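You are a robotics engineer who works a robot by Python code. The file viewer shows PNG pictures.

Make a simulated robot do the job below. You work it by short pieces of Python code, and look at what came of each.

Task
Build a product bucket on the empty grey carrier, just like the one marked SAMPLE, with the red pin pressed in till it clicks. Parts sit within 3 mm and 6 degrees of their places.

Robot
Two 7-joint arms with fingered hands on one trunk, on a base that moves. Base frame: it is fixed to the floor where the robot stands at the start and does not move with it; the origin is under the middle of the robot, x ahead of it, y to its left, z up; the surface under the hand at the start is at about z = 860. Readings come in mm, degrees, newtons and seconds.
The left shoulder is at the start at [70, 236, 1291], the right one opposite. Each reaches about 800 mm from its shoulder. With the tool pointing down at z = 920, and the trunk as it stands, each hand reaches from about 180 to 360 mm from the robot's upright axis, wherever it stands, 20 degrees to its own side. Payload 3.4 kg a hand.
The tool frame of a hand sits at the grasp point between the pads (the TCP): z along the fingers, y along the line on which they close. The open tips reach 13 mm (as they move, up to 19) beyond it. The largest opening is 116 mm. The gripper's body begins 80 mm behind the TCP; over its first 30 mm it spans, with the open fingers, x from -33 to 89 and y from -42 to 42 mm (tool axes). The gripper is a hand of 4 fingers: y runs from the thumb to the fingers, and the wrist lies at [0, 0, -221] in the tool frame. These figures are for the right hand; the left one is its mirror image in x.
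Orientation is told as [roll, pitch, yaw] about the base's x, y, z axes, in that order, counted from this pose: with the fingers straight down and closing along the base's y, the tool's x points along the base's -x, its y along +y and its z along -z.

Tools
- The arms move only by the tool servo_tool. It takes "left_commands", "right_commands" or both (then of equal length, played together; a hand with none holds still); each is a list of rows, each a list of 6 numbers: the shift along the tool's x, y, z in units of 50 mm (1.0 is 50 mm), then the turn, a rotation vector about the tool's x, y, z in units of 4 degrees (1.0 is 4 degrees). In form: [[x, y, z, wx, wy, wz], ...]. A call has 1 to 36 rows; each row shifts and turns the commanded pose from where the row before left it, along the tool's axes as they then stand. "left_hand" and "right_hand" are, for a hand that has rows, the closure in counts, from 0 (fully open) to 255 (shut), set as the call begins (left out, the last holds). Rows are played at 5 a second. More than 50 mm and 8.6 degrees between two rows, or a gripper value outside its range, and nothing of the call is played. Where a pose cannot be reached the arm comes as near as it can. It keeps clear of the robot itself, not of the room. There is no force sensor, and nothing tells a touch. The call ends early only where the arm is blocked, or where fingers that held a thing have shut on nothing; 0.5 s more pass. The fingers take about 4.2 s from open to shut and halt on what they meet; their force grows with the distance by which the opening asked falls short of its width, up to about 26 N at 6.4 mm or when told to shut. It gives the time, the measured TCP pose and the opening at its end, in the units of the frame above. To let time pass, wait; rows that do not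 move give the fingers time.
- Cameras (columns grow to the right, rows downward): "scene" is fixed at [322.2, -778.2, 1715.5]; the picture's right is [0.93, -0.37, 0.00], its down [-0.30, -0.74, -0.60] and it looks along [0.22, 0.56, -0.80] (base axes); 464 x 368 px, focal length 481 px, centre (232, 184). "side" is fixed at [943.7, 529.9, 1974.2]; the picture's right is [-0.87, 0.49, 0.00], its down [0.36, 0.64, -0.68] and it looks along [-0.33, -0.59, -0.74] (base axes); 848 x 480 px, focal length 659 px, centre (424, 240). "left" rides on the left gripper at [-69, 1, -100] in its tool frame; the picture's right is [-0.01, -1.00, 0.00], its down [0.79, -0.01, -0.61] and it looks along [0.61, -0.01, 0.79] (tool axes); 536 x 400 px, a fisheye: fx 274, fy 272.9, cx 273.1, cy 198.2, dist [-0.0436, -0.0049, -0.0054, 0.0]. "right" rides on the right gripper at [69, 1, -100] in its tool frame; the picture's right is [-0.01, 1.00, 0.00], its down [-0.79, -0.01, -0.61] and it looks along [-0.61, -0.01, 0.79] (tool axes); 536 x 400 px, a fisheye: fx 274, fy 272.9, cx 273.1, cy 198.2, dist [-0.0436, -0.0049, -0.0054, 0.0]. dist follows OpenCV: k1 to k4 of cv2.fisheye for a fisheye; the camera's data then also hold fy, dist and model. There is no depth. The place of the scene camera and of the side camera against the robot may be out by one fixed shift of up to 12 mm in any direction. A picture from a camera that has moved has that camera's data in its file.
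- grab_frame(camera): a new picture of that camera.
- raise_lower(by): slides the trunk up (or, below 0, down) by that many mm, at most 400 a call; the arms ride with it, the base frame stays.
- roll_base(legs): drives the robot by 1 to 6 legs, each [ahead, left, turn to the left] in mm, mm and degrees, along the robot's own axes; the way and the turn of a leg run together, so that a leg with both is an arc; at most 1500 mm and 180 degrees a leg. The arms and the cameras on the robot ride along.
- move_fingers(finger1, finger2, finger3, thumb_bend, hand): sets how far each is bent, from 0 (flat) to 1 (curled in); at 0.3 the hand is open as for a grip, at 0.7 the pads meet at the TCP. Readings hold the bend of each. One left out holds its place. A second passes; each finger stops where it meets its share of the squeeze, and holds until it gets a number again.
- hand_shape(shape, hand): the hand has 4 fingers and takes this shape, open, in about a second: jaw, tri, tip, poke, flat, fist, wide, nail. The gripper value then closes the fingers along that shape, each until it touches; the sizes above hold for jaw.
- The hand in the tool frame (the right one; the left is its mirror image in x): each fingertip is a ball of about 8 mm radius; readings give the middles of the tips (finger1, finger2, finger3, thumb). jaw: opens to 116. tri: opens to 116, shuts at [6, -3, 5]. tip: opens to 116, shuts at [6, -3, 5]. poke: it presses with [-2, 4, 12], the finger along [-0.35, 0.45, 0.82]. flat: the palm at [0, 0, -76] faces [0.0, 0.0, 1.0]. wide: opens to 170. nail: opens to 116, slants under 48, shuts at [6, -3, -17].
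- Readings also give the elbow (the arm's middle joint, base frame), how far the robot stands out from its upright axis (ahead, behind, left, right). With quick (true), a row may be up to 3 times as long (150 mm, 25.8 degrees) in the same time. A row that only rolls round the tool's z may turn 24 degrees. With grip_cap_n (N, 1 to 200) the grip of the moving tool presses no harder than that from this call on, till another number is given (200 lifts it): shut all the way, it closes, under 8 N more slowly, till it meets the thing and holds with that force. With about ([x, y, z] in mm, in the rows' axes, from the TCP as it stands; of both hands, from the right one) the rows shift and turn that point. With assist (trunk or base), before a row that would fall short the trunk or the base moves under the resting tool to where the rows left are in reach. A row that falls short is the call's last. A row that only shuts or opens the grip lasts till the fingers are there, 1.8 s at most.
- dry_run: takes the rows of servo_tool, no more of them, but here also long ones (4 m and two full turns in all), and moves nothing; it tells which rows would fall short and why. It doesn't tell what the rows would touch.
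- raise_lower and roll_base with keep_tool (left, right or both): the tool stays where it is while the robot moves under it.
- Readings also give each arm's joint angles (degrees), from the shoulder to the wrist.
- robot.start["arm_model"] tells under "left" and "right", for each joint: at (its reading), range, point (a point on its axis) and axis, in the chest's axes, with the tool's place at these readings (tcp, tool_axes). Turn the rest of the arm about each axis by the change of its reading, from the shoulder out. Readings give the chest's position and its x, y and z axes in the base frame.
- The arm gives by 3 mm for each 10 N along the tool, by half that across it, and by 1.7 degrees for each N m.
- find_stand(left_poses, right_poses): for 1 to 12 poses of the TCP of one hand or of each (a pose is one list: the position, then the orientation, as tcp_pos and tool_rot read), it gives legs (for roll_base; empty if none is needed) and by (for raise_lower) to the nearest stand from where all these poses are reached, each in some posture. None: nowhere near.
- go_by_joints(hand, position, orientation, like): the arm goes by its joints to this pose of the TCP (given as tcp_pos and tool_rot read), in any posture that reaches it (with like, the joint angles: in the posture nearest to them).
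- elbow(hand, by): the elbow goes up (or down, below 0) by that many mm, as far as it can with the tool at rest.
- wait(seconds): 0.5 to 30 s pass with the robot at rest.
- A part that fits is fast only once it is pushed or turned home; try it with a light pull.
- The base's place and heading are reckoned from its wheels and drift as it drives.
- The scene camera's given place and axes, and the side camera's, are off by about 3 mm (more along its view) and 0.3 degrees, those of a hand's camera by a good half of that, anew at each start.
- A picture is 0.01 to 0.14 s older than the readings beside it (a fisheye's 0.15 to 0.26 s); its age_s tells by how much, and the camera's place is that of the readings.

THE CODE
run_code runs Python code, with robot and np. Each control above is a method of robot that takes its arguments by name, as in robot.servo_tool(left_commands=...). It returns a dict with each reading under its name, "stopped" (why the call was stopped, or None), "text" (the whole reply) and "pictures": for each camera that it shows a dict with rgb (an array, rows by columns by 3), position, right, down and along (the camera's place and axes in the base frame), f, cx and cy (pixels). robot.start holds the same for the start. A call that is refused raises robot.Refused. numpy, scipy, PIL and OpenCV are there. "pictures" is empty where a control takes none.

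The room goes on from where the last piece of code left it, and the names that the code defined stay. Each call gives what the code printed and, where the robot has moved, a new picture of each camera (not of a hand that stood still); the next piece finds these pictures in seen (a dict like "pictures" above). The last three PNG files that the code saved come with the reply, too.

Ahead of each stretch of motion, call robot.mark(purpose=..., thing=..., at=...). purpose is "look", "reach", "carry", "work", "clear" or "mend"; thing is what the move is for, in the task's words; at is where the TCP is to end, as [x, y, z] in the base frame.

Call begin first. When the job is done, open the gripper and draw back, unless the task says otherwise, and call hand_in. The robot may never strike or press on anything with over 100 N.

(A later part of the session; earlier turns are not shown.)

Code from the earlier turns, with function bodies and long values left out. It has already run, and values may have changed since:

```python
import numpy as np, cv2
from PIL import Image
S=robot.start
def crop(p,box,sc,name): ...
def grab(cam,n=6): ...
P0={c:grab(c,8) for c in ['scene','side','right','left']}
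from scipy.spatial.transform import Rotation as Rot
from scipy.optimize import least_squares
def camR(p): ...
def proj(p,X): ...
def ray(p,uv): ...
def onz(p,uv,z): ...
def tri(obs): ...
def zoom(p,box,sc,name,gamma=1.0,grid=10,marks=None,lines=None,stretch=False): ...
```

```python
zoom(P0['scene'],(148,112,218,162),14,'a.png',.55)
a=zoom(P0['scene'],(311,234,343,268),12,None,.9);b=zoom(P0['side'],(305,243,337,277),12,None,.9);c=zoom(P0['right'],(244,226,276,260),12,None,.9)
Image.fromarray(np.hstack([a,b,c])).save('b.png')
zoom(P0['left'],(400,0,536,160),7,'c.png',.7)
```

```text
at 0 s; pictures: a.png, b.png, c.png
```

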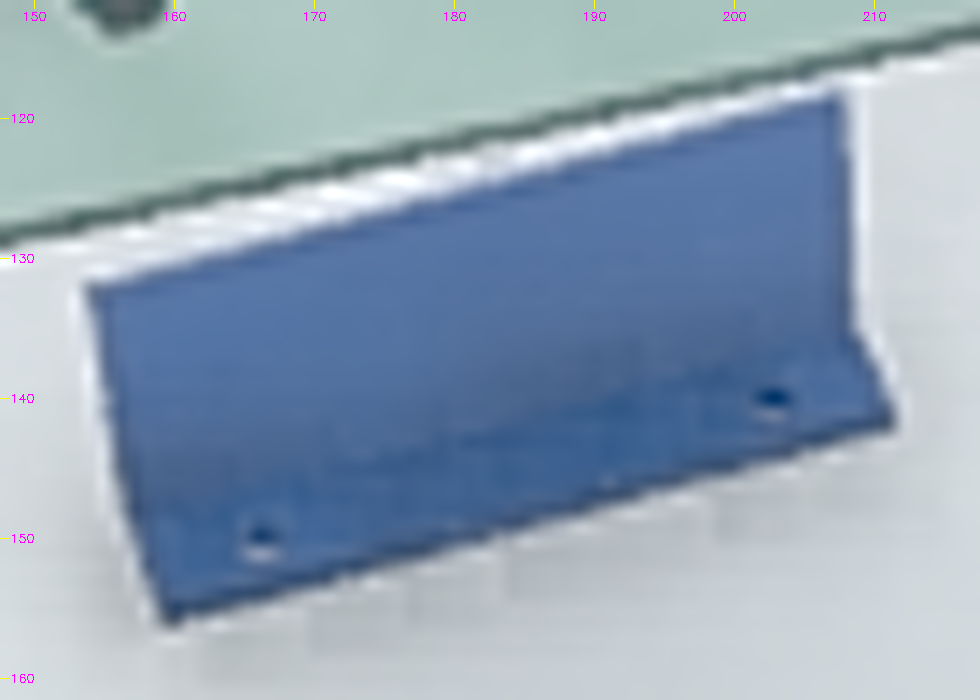

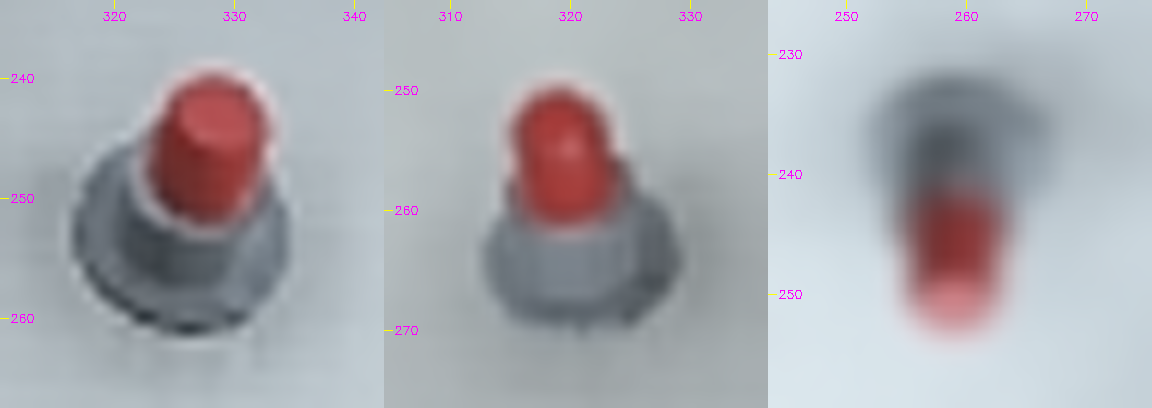

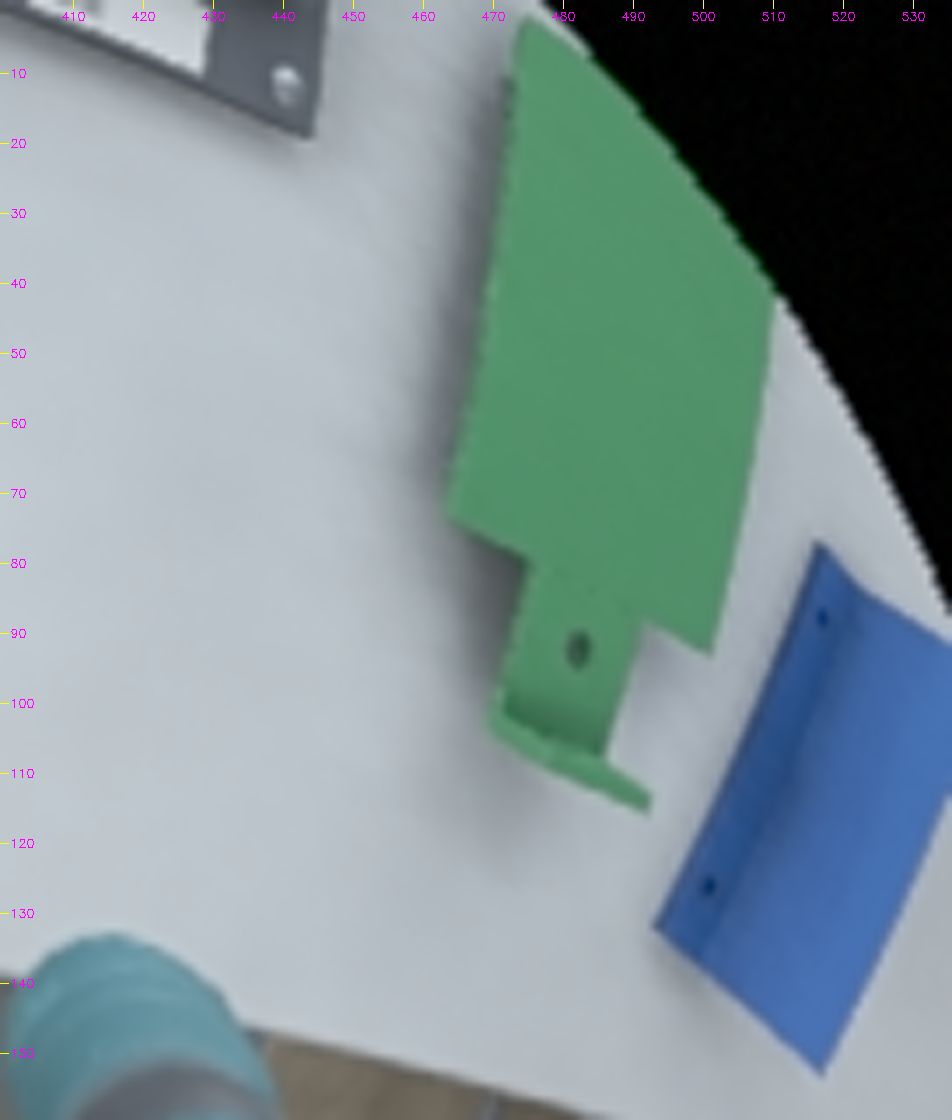

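```python
def Z(x0,y0,sc): return lambda a,b:np.array([(a+.5)/sc-.5+x0,(b+.5)/sc-.5+y0])
s1=Z(212,148,9); d1=Z(305,263,9); r1=Z(288,178,10)
s2=Z(186,232,7); d2=Z(345,168,10); r2=Z(176,95,8)
s3=Z(148,112,14); l2=Z(400,0,7); l1=Z(190,0,12); d3=Z(440,325,12); s4=Z(182,322,12)
OBS={
'bush':{'scene':s1(325,391),'side':d1(826,284),'right':r1(605,372)},
'scrFL':{'scene':s1(90,246),'side':d1(1105,543),'right':r1(960,183)},
'scrFR':{'scene':s1(275,746),'side':d1(842,75),'right':r1(249,131),'left':l2(287,85)},
'labFR':{'scene':s1(219,686),'side':d1(902,124),'right':r1(353,100),'left':l2(203,71)},
'labBR':{'scene':s1(290,664),'side':d1(838,147),'right':r1(342,176)},
'labFL':{'scene':s1(92,317),'side':d1(1094,463),'right':r1(884,146)},
'labBL':{'scene':s1(156,303),'side':d1(1030,491),'right':r1(862,213)},
'carFR':{'scene':s1(364,696),'side':d1(763,73),'right':r1(240,246)},
'pegFL':{'scene':s1(379,192),'side':d1(796,580),'right':r1(828,473)},
'pegBL':{'scene':s1(718,114),'side':d1(417,720),'right':r1(708,748)},
'pegFR':{'scene':s1(552,605),'side':d1(585,174),'right':r1(256,445)},
'pegBR':{'scene':s1(916,513),'side':d1(224,298),'right':r1(184,740)},
'plHole':{'scene':s2(181,376),'side':d2(731,557),'right':r2(682,397),'left':l2(579,650)},
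'plFL':{'scene':s2(188,206),'side':d2(762,718),'right':r2(907,470),'left':l2(446,518)},
'plFR':{'scene':s2(287,527),'side':d2(587,437),'right':r2(450,441),'left':l2(712,657)},
'plBL':{'scene':s2(628,97),'side':d2(224,892),'right':r2(842,938)},
'plBR':{'scene':s2(748,387),'side':d2(77,613),'right':r2(462,917)},
'BholeF':{'side':d2(741,290),'right':r2(248,159),'left':l2(709,886)},
'BholeB':{'side':d2(374,345),'right':r2(187,518),'left':l2(823,618)},
'BtopF':{'scene':s4(85,210),'side':d2(808,70),'left':l2(822,1076)},
'BtopB':{'scene':s4(1008,122),'side':d2(274,153),'right':r2(60,714)},
'BfootF':{'side':d2(831,310),'right':r2(310,75),'left':l2(653,926)},
'BfootB':{'side':d2(306,394),'right':r2(212,596),'left':l2(817,540)},
'AholeF':{'scene':s3(261,540),'left':l1(534,482)},
'AtopF':{'scene':s3(87,287),'side':d3(882,90),'left':l1(303,743)},
'AtopB':{'scene':s3(845,93),'side':d3(183,420)},
'AfootF':{'scene':s3(163,615),'left':l1(622,657)},
'AfootB':{'scene':s3(897,417),'side':d3(103,518)},
'pinTop':{'scene':Z(311,234,12)(217,117),'side':Z(305,243,12)(558-384,128),'right':Z(244,226,12)(953-768,303)},
}
def adj(p,d):
    q=dict(p); R=Rot.from_rotvec(np.radians(d[3:6])).as_matrix()
    q['position']=np.array(p['position'])+d[:3]
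    for k in ['right','down','along']: q[k]=R@np.array(p[k])
    return q
for n,o in OBS.items():
    X,e=tri([(P0[c],uv) for c,uv in o.items()]); print(n,X,e)
cams=['scene','side','right','left']; names=list(OBS)
X0=np.array([tri([(P0[c],uv) for c,uv in OBS[n].items()])[0] for n in names])
def unpack(x):
    sh=x[:3]; D=x[3:27].reshape(4,6).copy(); 
    C={}
    for i,c in enumerate(cams):
        d=D[i].copy()
        if i<2: d[:3]+=sh
        C[c]=adj(P0[c],d)
    return sh,D,C,x[27:].reshape(-1,3)
def res(x):
    sh,D,C,X=unpack(x); r=[sh/6]
    for i in range(4):
        s=1 if i<2 else .6
        r+= [D[i,:3]/(2.5*s),D[i,3:]/(.25*s)]
    for n,Xi in zip(names,X):
        for c,uv in OBS[n].items(): r.append((proj(C[c],Xi)[0]-uv)/.35)
    return np.concatenate(r)
sol=least_squares(res,np.concatenate([np.zeros(27),X0.ravel()]),loss='soft_l1')
sh,D,C0,X=unpack(sol.x); print(sh,D,sol.cost)
PT=dict(zip(names,X))
for n in names: print(n,PT[n],[np.round(proj(C0[c],PT[n])[0]-uv,1) for c,uv in OBS[n].items()])
```

```text
bush [ 575.73 -229.98  891.41] [array([-0.88, -0.02]), array([1.35, 1.12]), array([-1.86,  1.82])]
scrFL [ 546.68 -150.78  867.16] [array([-0.72, -0.09]), array([1.44, 0.8 ]), array([-1.67,  1.57])]
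scrFR [ 534.34 -301.71  865.48] [array([-0.59,  0.01]), array([1.24, 1.66]), array([-1.35,  1.67]), array([1.14, 0.72])]
labFR [ 529.01 -281.37  864.27] [array([-0.47,  0.05]), array([1.16, 1.9 ]), array([-1.26,  2.13]), array([1.28, 1.59])]
labBR [ 545.27 -283.09  866.41] [array([-0.83,  0.14]), array([1.26, 1.05]), array([-1.66,  1.89])]
labFL [ 538.16 -171.07  867.06] [array([-1.25, -0.14]), array([1.36, 1.03]), array([-2.08,  1.96])]
labBL [ 554.89 -172.07  866.53] [array([-1.16, -0.34]), array([1.17, 0.98]), array([-2.04,  1.61])]
carFR [ 554.36 -303.93  877.4 ] [array([-0.95,  0.26]), array([1.22, 1.17]), array([-1.67,  2.07])]
pegFL [ 616.47 -168.94  878.47] [array([-0.86, -0.42]), array([1.23, 0.99]), array([-1.9 ,  1.29])]
pegBL [ 706.26 -177.32  877.96] [array([-0.71, -0.42]), array([1.14, 1.05]), array([-1.63,  1.04])]
pegFR [ 605.48 -296.82  877.68] [array([-0.61, -0.15]), array([1.28, 1.16]), array([-1.77,  1.52])]
pegBR [ 695.75 -305.03  878.24] [array([-0.58, -0.35]), array([0.97, 1.13]), array([-1.56,  1.04])]
plHole [ 430.24 -398.24  876.33] [array([-1.21,  0.46]), array([1.61, 1.35]), array([-1.91,  2.54]), array([ 0.52, -0.27])]
plFL [ 449.33 -350.31  875.15] [array([-1.53,  0.53]), array([1.52, 1.86]), array([-1.78,  2.72]), array([1.18, 0.22])]
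plFR [ 440.85 -448.91  876.22] [array([-1.33,  0.69]), array([1.57, 1.52]), array([-2.07,  3.12]), array([ 0.16, -0.05])]
plBL [ 578.93 -364.19  876.26] [array([-1.02, -0.03]), array([1.12, 1.41]), array([-2.  ,  1.91])]
plBR [ 571.16 -457.72  876.36] [array([-0.97,  0.25]), array([0.81, 1.3 ]), array([-1.53,  1.8 ])]
BholeF [ 376.52 -489.46  860.82] [array([1.58, 1.27]), array([-2.03,  1.92]), array([0.21, 0.29])]
BholeB [ 463.99 -515.32  861.27] [array([1.51, 1.54]), array([-2.04,  1.95]), array([0.1 , 0.34])]
BtopF [ 356.45 -495.37  921.15] [array([-0.76,  0.47]), array([0.89, 0.61]), array([ 1.31, -0.9 ])]
BtopB [ 480.22 -531.82  919.05] [array([-0.83,  1.03]), array([1.09, 1.28]), array([-1.17,  2.56])]
BfootF [ 359.42 -474.9   857.17] [array([1.62, 1.56]), array([-1.99,  1.84]), array([0.58, 0.58])]
BfootB [ 485.42 -511.81  858.23] [array([1.11, 1.49]), array([-1.34,  1.1 ]), array([0.58, 0.43])]
AholeF [454.7  -22.21 853.54] [array([-0.9, -0. ]), array([ 0.43, -1.53])]
AtopF [435.33 -16.25 922.76] [array([-0.9 , -1.59]), array([1.12, 1.3 ]), array([ 5.63, -2.04])]
AtopB [564.34 -23.72 920.4 ] [array([-0.1 , -0.03]), array([-0.16,  0.01])]
AfootF [434.26 -31.4  853.16] [array([-1.07, -0.07]), array([ 0.59, -1.78])]
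AfootB [564.05 -44.59 862.49] [array([ 0.06, -0.01]), array([ 0.04, -0.01])]
pinTop [ 672.05 -409.44  896.35] [array([-0.52,  0.26]), array([0.87, 1.15]), array([-1.11,  1.37])]
[-5.52  3.36  4.69] [[-1.17 -0.2   0.06  0.05 -0.09 -0.05]
 [ 0.36  0.73  0.6   0.18 -0.2  -0.13]
 [ 3.19  0.97  1.28  0.03 -0.02  0.1 ]
 [-1.63 -1.33 -2.03 -0.03  0.09 -0.02]] 24.485447802105234
bush [ 573.67 -225.13  893.6 ] [array([0.1, 0.1]), array([ 0.1, -0. ]), array([0.1, 0.1])]
scrFL [ 545.15 -145.62  868.9 ] [array([0.4, 0.1]), array([ 0. , -0.1]), array([ 0.3, -0.1])]
scrFR [ 531.67 -297.55  868.89] [array([0.3, 0.1]), array([ 0. , -0.2]), array([ 0.2, -0.2]), array([ 0. , -0.1])]
labFR [ 526.36 -277.32  867.55] [array([0.4, 0.2]), array([-0.1,  0. ]), array([0.3, 0.2]), array([-0.1,  0.8])]
labBR [ 543.21 -278.14  868.57] [array([0.1, 0.1]), array([ 0. , -0.1]), array([ 0.2, -0. ])]
labFL [ 536.42 -165.97  868.85] [array([-0.2,  0.1]), array([0. , 0.1]), array([-0.1,  0.2])]
labBL [ 553.15 -166.99  868.42] [array([-0.1, -0.1]), array([-0.1,  0. ]), array([-0.1, -0.1])]
carFR [ 552.16 -299.04  879.65] [array([-0. ,  0.3]), array([-0., -0.]), array([0.2, 0.1])]
pegFL [ 614.6  -164.01  880.61] [array([ 0. , -0.2]), array([-0., -0.]), array([-0.1, -0.2])]
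pegBL [ 704.23 -172.55  880.34] [array([-0. , -0.1]), array([-0., -0.]), array([-0.1, -0.1])]
pegFR [ 603.22 -291.96  880.11] [array([ 0.2, -0.1]), array([ 0.1, -0. ]), array([-0.1, -0.1])]
pegBR [ 693.32 -300.24  880.8 ] [array([-0. , -0.3]), array([-0.1, -0. ]), array([-0.1, -0.2])]
plHole [ 428.06 -393.41  879.45] [array([ 0., -0.]), array([ 0.3, -0.3]), array([-0.1,  0. ]), array([-0.1, -0.2])]
plFL [ 447.22 -345.73  878.  ] [array([-0.3,  0.3]), array([0.1, 0.3]), array([0.1, 0.4]), array([ 0.2, -0. ])]
plFR [ 438.65 -443.77  879.19] [array([-0.1, -0. ]), array([0.3, 0. ]), array([-0.4,  0.6]), array([-0.3, -0. ])]
plBL [ 576.53 -359.29  878.7 ] [array([-0.2, -0.2]), array([-0. ,  0.2]), array([-0.4,  0.1])]
plBR [ 568.71 -452.6   878.94] [array([-0.2, -0.2]), array([-0.3,  0.1]), array([-0.3, -0.1])]
BholeF [ 375.96 -483.39  864.51] [array([-0.1, -0. ]), array([0., 0.]), array([-0.1,  0. ])]
BholeB [ 462.33 -508.61  865.45] [array([0.3, 0.2]), array([-0.2,  0.2]), array([-0., -0.])]
BtopF [ 353.01 -489.64  921.72] [array([ 0., -0.]), array([ 0.1, -0.2]), array([-0.1, -0.1])]
BtopB [ 477.56 -526.25  921.78] [array([-0.,  0.]), array([-0., -0.]), array([0., 0.])]
BfootF [ 359.14 -469.19  860.38] [array([-0.2,  0.3]), array([ 0.1, -0.1]), array([0.2, 0.2])]
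BfootB [ 483.85 -505.5   862.68] [array([-0.2,  0. ]), array([ 0.2, -0.4]), array([ 0.6, -0. ])]
AholeF [451.24 -25.08 865.81] [array([ 0.1, -0. ]), array([-0.,  0.])]
AtopF [431.73 -12.08 922.66] [array([-0.1, -0.1]), array([0.1, 0. ]), array([ 0.1, -0.1])]
AtopB [561.05 -15.84 921.72] [array([-0.1, -0. ]), array([-0.1,  0. ])]
AfootF [431.2  -33.59 864.4 ] [array([0., 0.]), array([-0.,  0.])]
AfootB [560.89 -36.73 863.38] [array([0.1, 0. ]), array([ 0.1, -0. ])]
pinTop [ 669.31 -404.47  899.11] [array([-0.1,  0.1]), array([-0.1, -0.1]), array([ 0.1, -0. ])]
at 0 s; pictures: none, as the robot has not moved
```

```python
zoom(P0['right'],(0,0,536,180),2,'a.png',.6,grid=50)
zoom(P0['side'],(480,260,848,480),3,'b.png',.5,grid=50)
zoom(P0['scene'],(0,130,200,368),4,'c.png',.5,grid=50)
print('edge',[onz(C0['side'],uv,860) for uv in [(367,76),(568,366),(640,470)]])
print([onz(C0['scene'],uv,860) for uv in [(118,135),(163,367)]])
```

```text
edge [array([  253.5 , -1014.37,   860.  ]), array([354.18,  74.49, 860.  ]), array([375.45, 303.08, 860.  ])]
[array([357.79,  70.25, 860.  ]), array([ 298.67, -497.48,  860.  ])]
at 0 s; pictures: a.png, b.png, c.png
```

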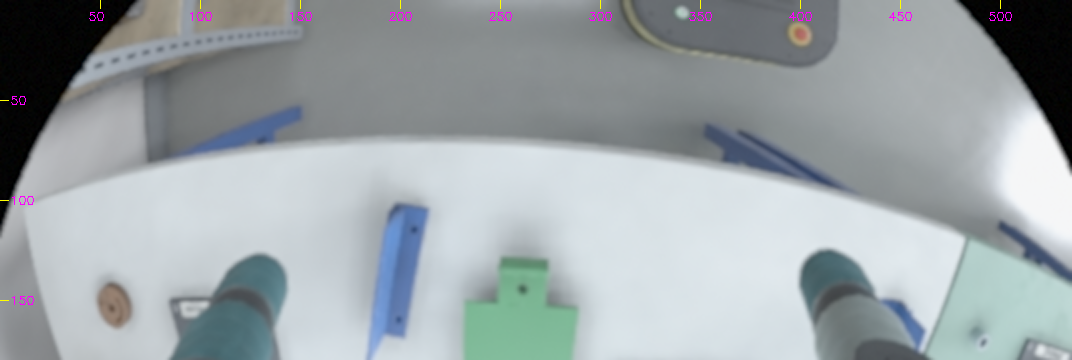

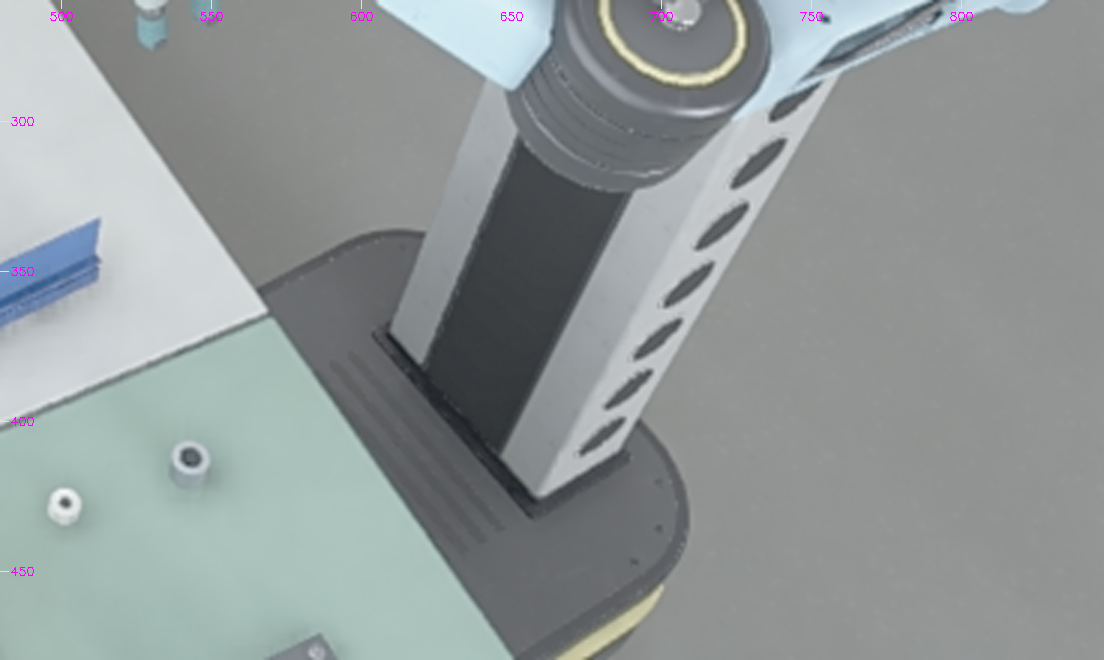

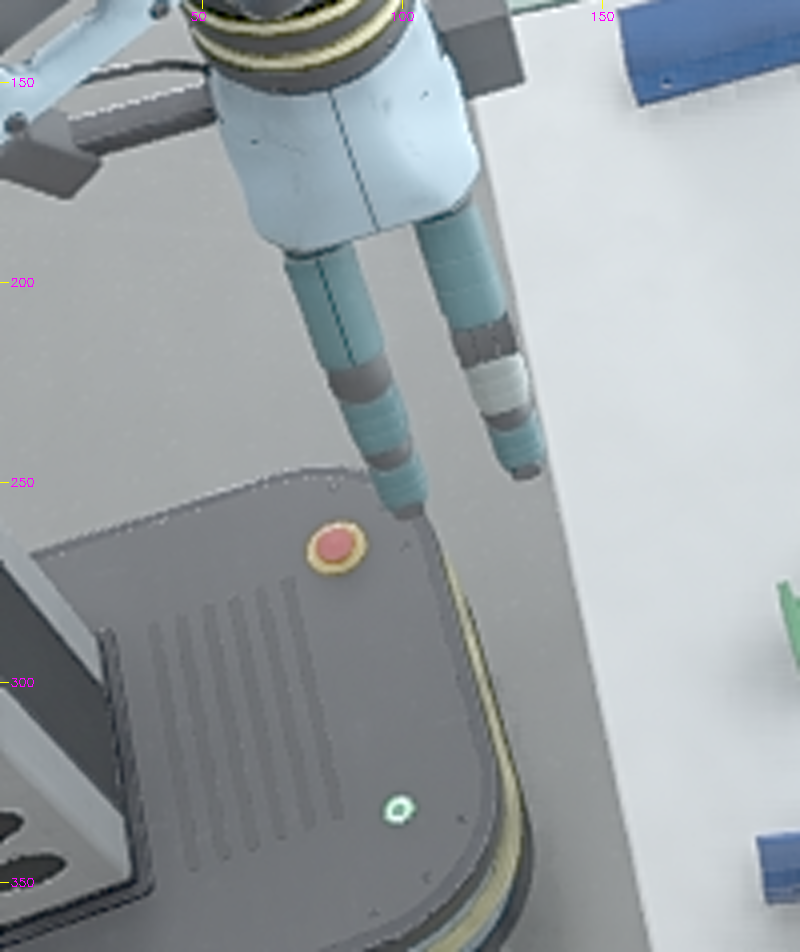

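```python
ra=Z(0,0,2); sc_=Z(0,130,4)
for z in (0,40):
    print('feet',z,onz(C0['right'],ra(706,126),z),onz(C0['right'],ra(704,135),z),onz(C0['right'],ra(738,131),z),onz(C0['right'],ra(301,108),z),onz(C0['right'],ra(724,158),z))
E,e=tri([(C0['scene'],sc_(336,545)),(C0['right'],ra(800,34))]); print(E,e)
E2,e=tri([(C0['scene'],sc_(399,809)),(C0['right'],ra(682,13))]); print(E2,e)
for uv in [(430,520),(500,790),(480,880),(300,468),(60,548)]: print(onz(C0['scene'],sc_(*uv),E2[2]))
print(onz(C0['scene'],sc_(533,850),100))
AM=S['arm_model']
R0=np.diag([-1.,1,-1])
def Rof(rpy): return Rot.from_euler('xyz',rpy,degrees=True).as_matrix()@R0
def rpyof(R): return Rot.from_matrix(R@R0.T).as_euler('xyz',degrees=True)
def fk(h,q,full=False):
    m=AM[h]; R=np.eye(3); t=np.zeros(3); pts=[]
    for i in range(7):
        a=np.array(m['axis'][i]); a=a/np.linalg.norm(a); p=np.array(m['point'][i])
        pts.append(R@p+t)
        Ri=Rot.from_rotvec(a*np.radians(q[i]-m['at'][i])).as_matrix()
        t=R@(p-Ri@p)+t; R=R@Ri
    out=(R@np.array(m['tcp'])+t,R@np.array(m['tool_axes']).T)
    return out+(np.array(pts),) if full else out
for h in AM:
    P=np.array(AM[h]['point']); print(h,np.linalg.norm(P[3]-P[1]),np.linalg.norm(P[5]-P[3]))
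import time
L=[[496,-14,910,0,0,-1.6],[650,-285,950,0,0,-5.3],[650,-285,928,0,0,-5.3]]
Rr=[[415,-508,910,0,0,-16.3],[658,-180,950,0,0,-5.3],[658,-180,928,0,0,-5.3],[475,-397,880,0,0,-5],[480,-216,900,0,0,-5.3],[669,-404,895,0,0,0],[574,-225,920,0,0,0]]
print(robot.find_stand(left_poses=L,right_poses=Rr)['text'])
print(robot.find_stand(right_poses=Rr)['text'])
print(robot.find_stand(left_poses=L)['text'])
```

```text
feet 0 [402.12   6.97   0.  ] [425.9    3.59   0.  ] [405.49  89.96   0.  ] [ 314.08 -973.      0.  ] [480.53  59.8    0.  ]
feet 40 [396.71  -4.76  40.  ] [419.75  -8.04  40.  ] [399.98  75.66  40.  ] [ 311.4  -954.39   40.  ] [472.7   46.44  40.  ]
[135.97 119.34 252.73] [array([ 0.35, -0.21]), array([-0.05, -0.27])]
[ 135.46 -121.82  243.8 ] [array([ 0.62, -0.34]), array([-0.07, -0.46])]
[213.49 118.19 243.8 ]
[ 210.43 -136.64  243.8 ]
[ 178.84 -199.74  243.8 ]
[119.47 210.89 243.8 ]
[-84.81 209.04 243.8 ]
[ 213.22 -135.65  100.  ]
left 274.91274979527594 304.8219316256624
right 275.00318179977484 304.79419285806614
legs: [[300.0, -300.0, 0.0]]
by: 100.0
legs: [[75.0, -75.0, 0.0], [0.0, 0.0, 30.0]]
by: -100.0
legs: [[225.0, -300.0, 0.0]]
by: 0.0
at 0 s; pictures: scene, side
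```

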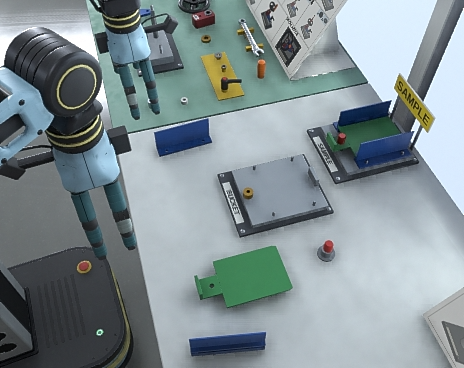

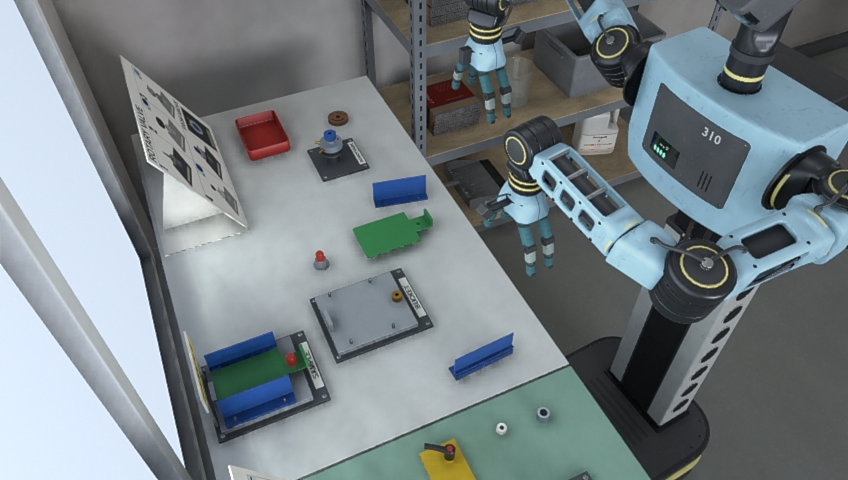

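```python
def rodr(a,t):
    K=np.array([[0,-a[2],a[1]],[a[2],0,-a[0]],[-a[1],a[0],0]]); return np.eye(3)+np.sin(t)*K+(1-np.cos(t))*K@K
AMn={h:dict(ax=np.array(AM[h]['axis'])/np.linalg.norm(AM[h]['axis'],axis=1)[:,None],p=np.array(AM[h]['point']),at=np.array(AM[h]['at']),rg=np.array(AM[h]['range']),tcp=np.array(AM[h]['tcp']),T=np.array(AM[h]['tool_axes']).T) for h in AM}
def fk(h,q,full=False):
    m=AMn[h]; R=np.eye(3); t=np.zeros(3); pts=[]; axs=[]
    for i in range(7):
        a=m['ax'][i]; p=m['p'][i]; pts.append(R@p+t); axs.append(R@a)
        Ri=rodr(a,np.radians(q[i]-m['at'][i])); t=R@(p-Ri@p)+t; R=R@Ri
    out=(R@m['tcp']+t,R@m['T'])
    return out+(np.array(pts),np.array(axs)) if full else out
def ik(h,p,R,q0,it=120):
    m=AMn[h]; q=np.array(q0,float); lo,hi=m['rg'].T
    for k in range(it):
        x,Rc,pts,axs=fk(h,q,True)
        e=np.concatenate([(p-x)/300,Rot.from_matrix(R@Rc.T).as_rotvec()])
        J=np.vstack([np.cross(axs,x-pts).T/300,axs.T])
        Ji=J.T@np.linalg.inv(J@J.T+1e-4*np.eye(6))
        g=np.exp(-(q-lo)/12)-np.exp(-(hi-q)/12); g=g/max(np.abs(g).max(),.05)*.05*(k<it-10)
        dq=np.degrees(Ji@e+(np.eye(7)-Ji@J)@g); dq*=min(1,10/max(np.abs(dq).max(),1e-9))
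        q=np.clip(q+dq,lo,hi)
    x,Rc,pts,axs=fk(h,q,True)
    err=np.linalg.norm(p-x)+np.degrees(np.linalg.norm(Rot.from_matrix(R@Rc.T).as_rotvec()))
    return q,err,np.minimum(q-lo,hi-q).min(),pts[3]
def evalstand(bx,by,hd,dz,verbose=False):
    Rb=Rot.from_euler('z',hd,degrees=True).as_matrix(); c=np.array([bx+3,by-2,1290+dz]); out=[]
    for h,ps in (('left',L),('right',Rr)):
        q=AMn[h]['at']; mm=[]
        for ps_ in ps:
            q,err,mg,el=ik(h,Rb.T@(np.array(ps_[:3])-c),Rb.T@Rof(ps_[3:]),q,60)
            mm.append(mg if err<1 else -err)
            if verbose: print(h,ps_,np.round(q),round(err,1),round(mg),np.round(Rb@el+c))
        out.append(round(min(mm)))
    return out
for bx in (120,170,220):
  for by in (-200,-260):
    print(bx,by,[(dz,evalstand(bx,by,0,dz)) for dz in (0,-60,-120,-180)])
evalstand(170,-250,0,-120,True)
for uv in [(628,160),(700,228),(650,45),(770,118)]:
    o,d=ray(C0['side'],uv); print([np.round(o+d*(x-o[0])/d[0]) for x in (120,150,180)])
```

```text
120 -200 [(0, [0, 5]), (-60, [7, 1]), (-120, [9, -5]), (-180, [8, 0])]
120 -260 [(0, [21, -1008]), (-60, [20, 1]), (-120, [17, -11]), (-180, [16, -11])]
170 -200 [(0, [15, 3]), (-60, [10, -39]), (-120, [6, -75]), (-180, [6, -74])]
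170 -260 [(0, [15, 0]), (-60, [9, -58]), (-120, [5, -93]), (-180, [5, -91])]
220 -200 [(0, [7, -40]), (-60, [-2, -131]), (-120, [-28, -189]), (-180, [-29, -158])]
220 -260 [(0, [6, -60]), (-60, [-11, -162]), (-120, [-38, -292]), (-180, [-37, -214])]
left [496, -14, 910, 0, 0, -1.6] [ 73.  75. -82. 139. -99.  88. -28.] 0.0 5 [ 334.  244. 1146.]
left [650, -285, 950, 0, 0, -5.3] [  98.    6. -101.   76.  -79.   83.  -27.] 0.0 29 [ 513.  -15. 1205.]
left [650, -285, 928, 0, 0, -5.3] [  96.    5. -102.   76.  -81.   81.  -27.] 0.0 28 [ 514.  -16. 1194.]
right [415, -508, 910, 0, 0, -16.3] [ 31. 101. -44. 144. -98.  77. 168.] 93.6 0 [ 242. -758. 1208.]
right [658, -180, 950, 0, 0, -5.3] [  82.   -3.  -78.   65. -102.   97.  161.] 0.0 11 [ 511. -445. 1139.]
right [658, -180, 928, 0, 0, -5.3] [ 85.  -2. -87.  65. -95.  90. 162.] 0.0 10 [ 512. -448. 1149.]
right [475, -397, 880, 0, 0, -5] [  54.   53.  -71.  138. -112.   98.  172.] 2.8 0 [ 395. -689. 1069.]
right [480, -216, 900, 0, 0, -5.3] [  42.    4.  -63.  114. -134.  115.  172.] 42.6 0 [ 433. -478.  974.]
right [669, -404, 895, 0, 0, 0] [  72.   38.  -77.   93. -104.   93.  143.] 0.0 22 [ 465. -631. 1107.]
right [574, -225, 920, 0, 0, 0] [  75.   13.  -80.   97. -104.   98.  172.] 0.1 0 [ 505. -519. 1103.]
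[array([ 120., -114., 1148.]), array([ 150.,  -90., 1178.]), array([ 180.,  -66., 1209.])]
[array([ 120.,   79., 1134.]), array([ 150.,   96., 1165.]), array([ 180.,  112., 1196.])]
[array([ 120., -138., 1382.]), array([ 150., -113., 1404.]), array([ 180.,  -88., 1426.])]
[array([ 120.,  108., 1393.]), array([ 150.,  124., 1414.]), array([ 180.,  140., 1436.])]
at 0 s; pictures: none, as the robot has not moved
```

```python
OPS={'A':[[496,-14,908,0,0,-1.6],[496,-14,1000,0,0,-1.6],[650,-285,1000,0,0,-5.3],[650,-285,928,0,0,-5.3]],
'B':[[415,-508,908,0,0,-16.3],[415,-508,980,0,0,-16.3],[658,-180,980,0,0,-5.3],[658,-180,928,0,0,-5.3]],
'P':[[472,-397,882,0,0,-5],[472,-397,950,0,0,-5],[470,-216,900,0,0,-5.3],[470,-216,940,0,0,-5.3],[556,-223,900,0,0,-5.3]],
'N':[[669,-404,893,0,0,0],[574,-225,940,0,0,0]]}
def vfk(h,q):
    m=AMn[h]; N=len(q); R=np.tile(np.eye(3),(N,1,1)); t=np.zeros((N,3)); pts=[]; axs=[]
    for i in range(7):
        a=m['ax'][i]; p=m['p'][i]; pts.append(R@p+t); axs.append(R@a)
        K=np.array([[0,-a[2],a[1]],[a[2],0,-a[0]],[-a[1],a[0],0]]); th=np.radians(q[:,i]-m['at'][i])[:,None,None]
        Ri=np.eye(3)+np.sin(th)*K+(1-np.cos(th))*(K@K)
        t=np.einsum('nij,nj->ni',R,p-Ri@p)+t; R=R@Ri
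    return R@m['tcp']+t,R@m['T'],np.stack(pts,1),np.stack(axs,1)
def vik(h,p,R,q0,it=90):
    m=AMn[h]; N=len(p); q=np.tile(np.array(q0,float),(N,1)); lo,hi=m['rg'].T
    for k in range(it+1):
        x,Rc,pts,axs=vfk(h,q)
        e=np.hstack([(p-x)/300,Rot.from_matrix(R@Rc.transpose(0,2,1)).as_rotvec()])
        if k==it: break
        J=np.concatenate([np.cross(axs,x[:,None]-pts)/300,axs],2).transpose(0,2,1)
        Ji=J.transpose(0,2,1)@np.linalg.inv(J@J.transpose(0,2,1)+1e-4*np.eye(6))
        g=np.exp(-(q-lo)/8)-np.exp(-(hi-q)/8); g=g/np.maximum(np.abs(g).max(1,keepdims=True),.01)*.08*(k<it-10)
        dq=np.degrees(np.einsum('nij,nj->ni',Ji,e)+np.einsum('nij,nj->ni',np.eye(7)-Ji@J,g)); dq*=np.minimum(1,10/np.maximum(np.abs(dq).max(1,keepdims=True),1e-9))
        q=q+dq
    err=np.linalg.norm(e,axis=1)*300
    return q,np.where(err<1,np.minimum(q-lo,hi-q).min(1),-99)
import itertools
G=np.array(list(itertools.product((80,120,160,200),(-140,-200,-260,-320),(-20,-5,10),(-60,0,50,100))),float)
def evalG(G,h,ps,dyaw):
    Rb=Rot.from_euler('z',G[:,2:3],degrees=True).as_matrix(); c=np.c_[G[:,0]+3,G[:,1]-2,1290+G[:,3]]; out=[]; q4=[]
    for p in ps:
        q0=np.array([75,30,-70,100,-90,90,0.]); 
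        q0[6]=(140-dyaw) if h=='right' else (-30+abs(dyaw))
        q,m=vik(h,np.einsum('nji,nj->ni',Rb,np.array(p[:3])-c),Rb.transpose(0,2,1)@Rof([p[3],p[4],p[5]+dyaw]),q0)
        out.append(m); q4.append(q[:,3])
    return np.min(out,0)
t=time.time()
keys=[('A','left',0),('B','right',0),('B','right',180),('P','right',0),('N','right',0),('N','right',45),('N','left',0),('P','left',180)]
M=np.array([evalG(G,h,OPS[o],d) for o,h,d in keys]).T
print(time.time()-t,keys)
sc=M[:,[0,1,3,5]].min(1)
for i in np.argsort(-sc)[:15]: print(G[i],np.round(M[i]))
```

```text
6.148436784744263 [('A', 'left', 0), ('B', 'right', 0), ('B', 'right', 180), ('P', 'right', 0), ('N', 'right', 0), ('N', 'right', 45), ('N', 'left', 0), ('P', 'left', 180)]
[ 160. -200.   -5.  100.] [ 14.   7.   7.  10.  21.  33. -99.  -1.]
[ 120. -200.   -5.    0.] [ 14.   7.   7.   7.  18.  33. -99.   4.]
[ 200. -200.   -5.  100.] [  8.   6.   6.   7.  18.  37. -99.   1.]
[ 160. -140.   -5.    0.] [  6.   5.   5.   6.  16.  40. -99. -13.]
[ 160. -200.   -5.   50.] [  9.   5.   5.   9.  18.  35. -99.   3.]
[ 200. -140.   -5.   50.] [  5.   4.   4.   9.  18.  40. -99. -15.]
[ 200. -140.   -5.  100.] [  2.  10.  10.  11.  21.  44. -99. -99.]
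[ 200. -140.  -20.  100.] [  0.   3.   3.  15.  26.  29. -99.  -0.]
[ 200. -260.   -5.  100.] [  7.   0.   0.   5.  16.  25. -99.   5.]
[ 120. -200.   -5.  -60.] [ 12.   5.   5.   0.  14.  34. -99.   1.]
[ 160. -200.   -5.    0.] [  5.  -0.  -0.   3.  14.  37. -99.   4.]
[ 200. -140.   -5.    0.] [  1.  -2.  -2.   2.  13.  35. -99. -10.]
[ 200. -200.   -5.   50.] [  1.  -2.  -2.   6.  15.  38. -99.   3.]
[ 160. -140.   -5.  -60.] [  7.   2.   2.  -2.  12.  39. -99.  -9.]
[ 160. -260.   -5.    0.] [  4.  -2.  -2.   3.  13.  25. -99.   4.]
at 0 s; pictures: none, as the robot has not moved
```

```python
G=np.array(list(itertools.product((115,130,145,160),(-170,-190,-210,-230),(-10,-5,0),(0,30,60,90)),float)
keys=[('A','left',0),('B','right',0),('P','right',0),('N','right',0)]
M=np.array([evalG(G,h,OPS[o],d) for o,h,d in keys]).T
sc=M.min(1)
for i in np.argsort(-sc)[:12]: print(G[i],np.round(M[i]))
print()
for i in [i for i in np.argsort(-sc) if G[i,3]==0][:6]: print(G[i],np.round(M[i]))
zoom(P0['scene'],(302,92,424,188),9,'a.png',.6)
zoom(P0['side'],(195,322,335,448),8,'b.png',.6)
zoom(P0['right'],(300,260,385,335),12,'c.png',.7)
```

```text
Traceback (most recent call last):
  File "code12", line 2
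    G=np.array(list(itertools.product((115,130,145,160),(-170,-190,-210,-230),(-10,-5,0),(0,30,60,90)),float)
              ^
SyntaxError: '(' was never closed
at 0 s; pictures: none, as the robot has not moved
```

```python
G=np.array(list(itertools.product((115,130,145,160),(-170,-190,-210,-230),(-10,-5,0),(0,30,60,90))),float)
keys=[('A','left',0),('B','right',0),('P','right',0),('N','right',0)]
M=np.array([evalG(G,h,OPS[o],d) for o,h,d in keys]).T
sc=M.min(1)
for i in np.argsort(-sc)[:12]: print(G[i],np.round(M[i]))
print()
for i in [i for i in np.argsort(-sc) if G[i,3]==0][:6]: print(G[i],np.round(M[i]))
zoom(P0['scene'],(302,92,424,188),9,'a.png',.6)
zoom(P0['side'],(195,322,335,448),8,'b.png',.6)
zoom(P0['right'],(300,260,385,335),12,'c.png',.7)
```

```text
[ 160. -190.   -5.   90.] [13. 11. 10. 21.]
[ 145. -190.   -5.   60.] [13.  9. 10. 21.]
[ 130. -190.   -5.   30.] [13.  9.  9. 20.]
[ 160. -170.   -5.   60.] [10.  8. 10. 20.]
[ 145. -170.   -5.   30.] [10.  8.  9. 19.]
[ 115. -190.   -5.    0.] [11.  9.  7. 19.]
[ 145. -170.  -10.   30.] [ 7.  9. 10. 21.]
[ 160. -170.  -10.   60.] [ 7. 10. 11. 22.]
[ 130. -170.   -5.    0.] [ 9.  8.  7. 18.]
[ 160. -190.   -5.   60.] [10.  7.  9. 19.]
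[ 130. -170.  -10.    0.] [ 8.  7.  8. 20.]
[ 160. -210.    0.   90.] [ 7.  7.  8. 19.]

[ 115. -190.   -5.    0.] [11.  9.  7. 19.]
[ 130. -170.   -5.    0.] [ 9.  8.  7. 18.]
[ 130. -170.  -10.    0.] [ 8.  7.  8. 20.]
[ 130. -190.   -5.    0.] [12.  6.  6. 17.]
[ 145. -170.  -10.    0.] [ 5.  9.  7. 19.]
[ 130. -210.   -5.    0.] [11.  5.  6. 17.]
at 0 s; pictures: a.png, b.png, c.png
```

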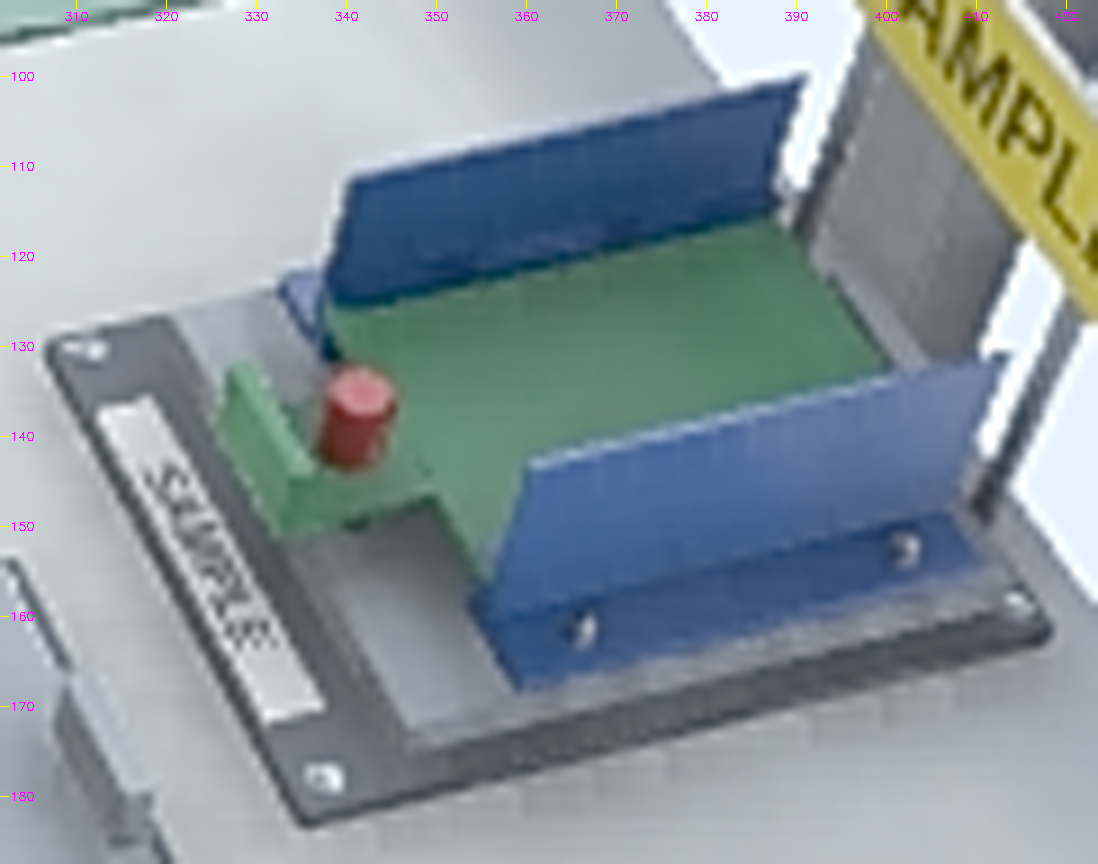

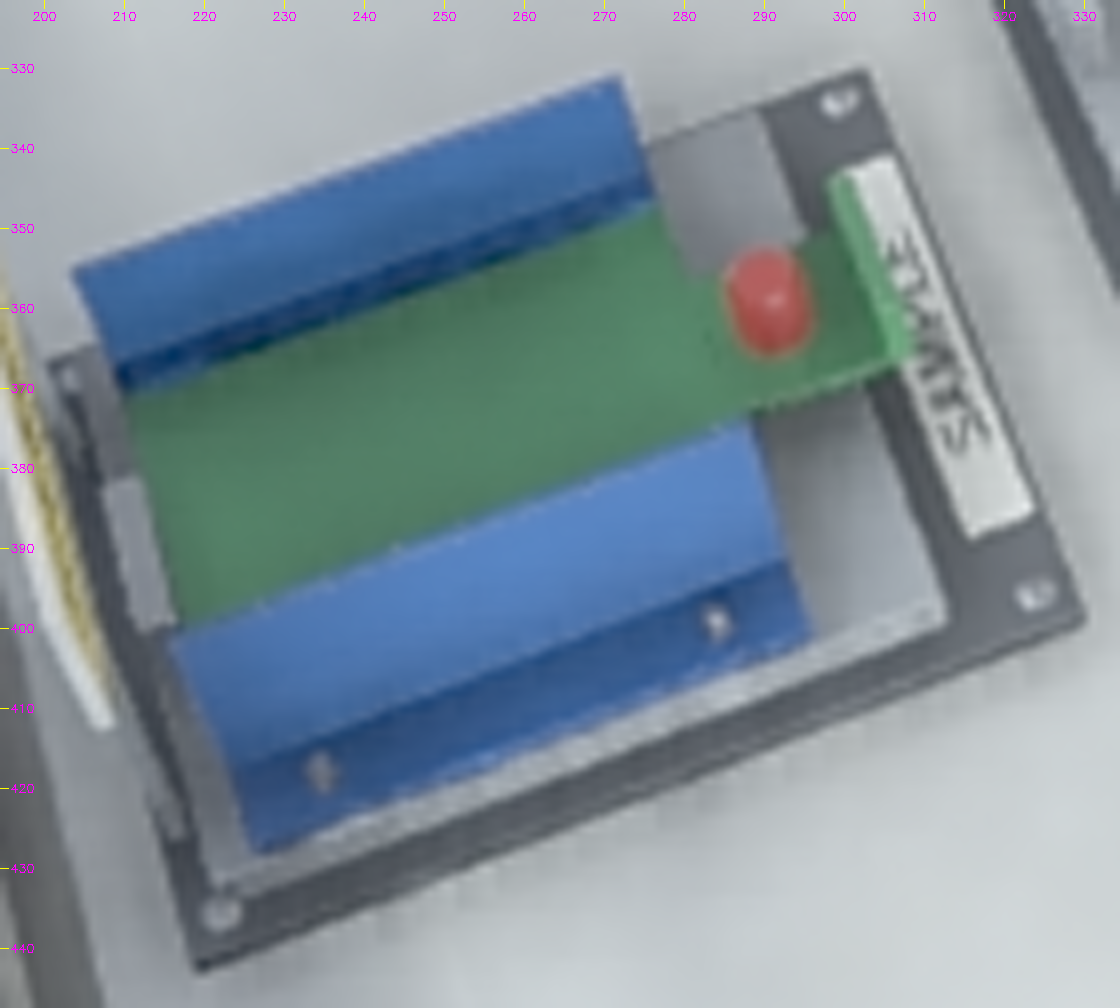

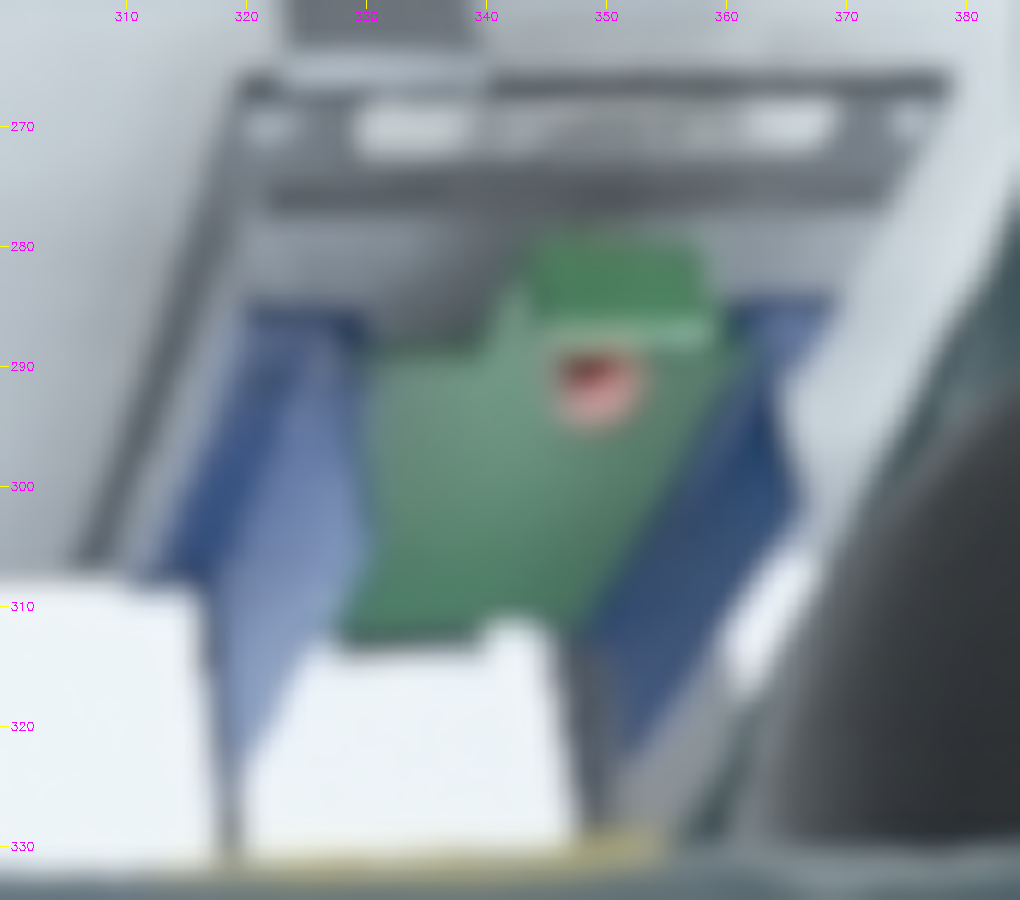

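```python
s5=Z(302,92,9); d5=Z(195,322,8); r5=Z(300,260,12)
SO={'SpinTop':{'scene':s5(361,392),'side':d5(766,284),'right':r5(597,400)},
'SLtopF':{'scene':s5(347,180),'side':d5(749,415)},
'SLtopB':{'scene':s5(808,77),'side':d5(170,644)},
'SRtopF':{'scene':s5(529,463),'side':d5(622,77)},
'SRtopB':{'scene':s5(1008,352),'side':d5(72,275)},
'SscrFL':{'scene':s5(85,348),'side':d5(1036,594)},
'SscrFR':{'scene':s5(324,777),'side':d5(839,101)},
'StabR':{'scene':s5(304,474),'side':d5(838,175)},
'StabL':{'scene':s5(238,364),'side':d5(902,349)},
'SlabFR':{'scene':s5(266,725),'side':d5(890,154)},
'SlabBL':{'scene':s5(151,395),'side':d5(973,541)},
'StongR':{'scene':s5(437,493),'side':d5(695,280)},
'tabR':{'scene':s2(106,436),'side':d2(797,405)},
'tabL':{'scene':s2(67,303),'side':d2(871,512)},
}
for n,o in SO.items():
    X,e=tri([(C0[c],uv) for c,uv in o.items()]); PT[n]=X; print(n,X,e)
print('tab',onz(C0['right'],r2(594,267),876),onz(C0['right'],r2(788,276),876),onz(C0['scene'],s2(100,476),876),onz(C0['scene'],s2(256,428),879),onz(C0['scene'],s2(219,301),879))
```

```text
SpinTop [ 825.15 -176.06  917.92] [array([0.01, 0.19]), array([-0.28, -0.18]), array([ 0.3 , -0.03])]
SLtopF [ 843.46 -128.49  942.65] [array([ 0.15, -0.03]), array([0.17, 0.01])]
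SLtopB [ 974.46 -138.59  941.28] [array([ 0.03, -0.02]), array([ 0.02, -0.  ])]
SRtopF [ 835.68 -229.34  942.6 ] [array([-0.03, -0.02]), array([-0.06, -0.01])]
SRtopB [ 965.02 -240.86  941.78] [array([-0.02, -0.02]), array([-0.03, -0.01])]
SscrFL [796.07 -97.19 868.87] [array([ 0.2 , -0.02]), array([ 0.23, -0.  ])]
SscrFR [ 783.16 -249.58  868.63] [array([ 0.09, -0.02]), array([0.08, 0.  ])]
StabR [ 798.43 -194.87  918.4 ] [array([ 0.1 , -0.02]), array([0.1, 0. ])]
StabL [ 804.42 -149.07  910.3 ] [array([-0.7 ,  0.02]), array([-0.88, -0.06])]
SlabFR [ 778.16 -229.05  867.83] [array([ 0.04, -0.02]), array([ 0.02, -0.  ])]
SlabBL [ 804.   -118.26  868.19] [array([-0.16, -0.01]), array([-0.23, -0.02])]
StongR [ 837.66 -198.35  898.44] [array([-0.3,  0. ]), array([-0.37, -0.04])]
tabR [ 401.24 -411.12  899.65] [array([-0.02, -0.02]), array([-0.04,  0.  ])]
tabL [ 404.22 -371.83  900.58] [array([-0.04, -0.02]), array([-0.06,  0.01])]
tab [ 399.28 -410.61  876.  ] [ 401.92 -371.    876.  ] [ 398.45 -410.79  876.  ] [ 441.47 -414.77  879.  ] [ 445.53 -376.21  879.  ]
at 0 s; pictures: none, as the robot has not moved
```

```python
robot.mark(purpose="reach",thing="blue side wall (left one)",at=[496,-14,908])
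r=robot.roll_base(legs=[[142,-185,-5.1]]); print(r['text']); last=r
P1={c:grab(c,8) for c in ['scene','side','right','left']}
```

```text
time_s: 2.6
left_tcp_pos: [530.8, -302.1, 1112.8]
left_tool_rot: [0.0, 0.1, -5.2]
left_grip_width: 115.6
left_shape: jaw
left_bend: [0.3, 0.3, 0.3, 0.3]
left_fingertips: [[-18.4, 66.8, 5.2], [19.1, 65.6, 5.3], [18.7, -65.9, 4.6], [-18.9, -65.9, 5.2]]
left_joint angles: [85.8, 3.3, -78.2, 88.3, -94.6, 101.4, -5.9]
left_elbow: [497.5, -4.3, 1277.4]
right_tcp_pos: [391.1, -594.9, 1192.1]
right_tool_rot: [0.0, 0.1, -5.3]
right_grip_width: 115.9
right_shape: jaw
right_bend: [0.3, 0.3, 0.3, 0.3]
right_fingertips: [[18.8, 66.3, 4.3], [-19.3, 65.8, 5.0], [-18.3, -66.3, 4.9], [18.5, -65.8, 4.8]]
right_joint angles: [49.4, 113.4, -29.5, 132.4, -63.9, 95.5, 118.4]
right_elbow: [100.4, -686.3, 1370.2]
trunk travel left (down, up): [-798.0, 142.0]
robot x, y, heading: [134.0, -194.7, -5.3]
stands out: [501.0, 263.0, 294.0, 567.0]
chest position: [135.8, -195.9, 1291.1]
chest axes: [[0.9957, -0.0927, -0.0015], [0.0927, 0.9957, 0.0007], [0.0014, -0.0009, 1.0]]
at 3 s; pictures: scene, right, left, side
```

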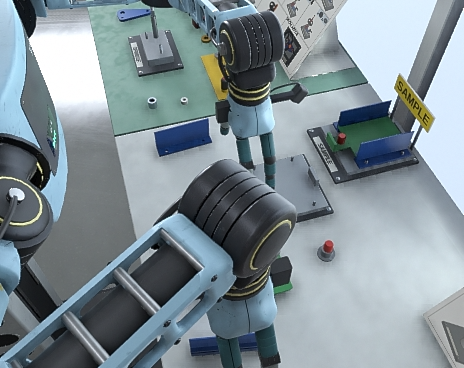

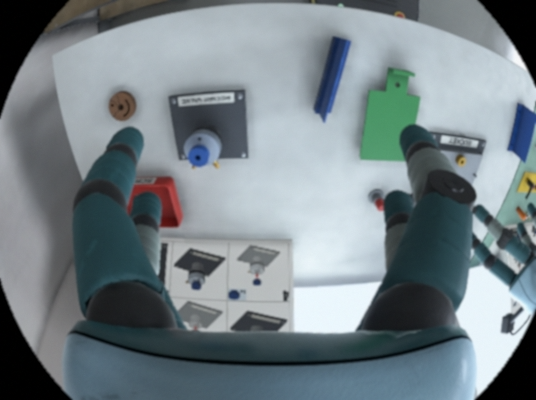

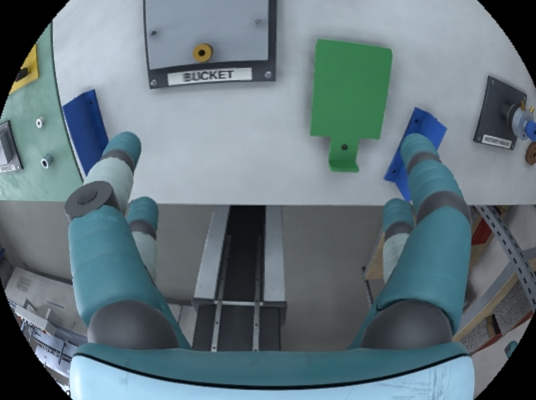

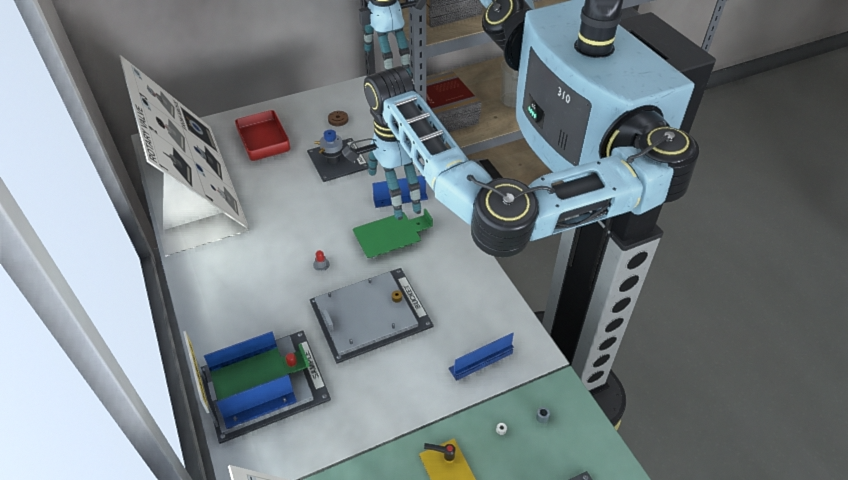

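```python
allp=np.array(list(PT.values()))
zoom(P1['left'],(135,0,290,100),7,'a.png',.8,marks=proj(P1['left'],allp))
zoom(P1['left'],(300,30,455,190),6,'b.png',.7,marks=proj(P1['left'],allp))
zoom(P1['right'],(300,25,490,220),5,'c.png',.7,marks=proj(P1['right'],allp))
```

```text
at 3 s; pictures: a.png, b.png, c.png
```

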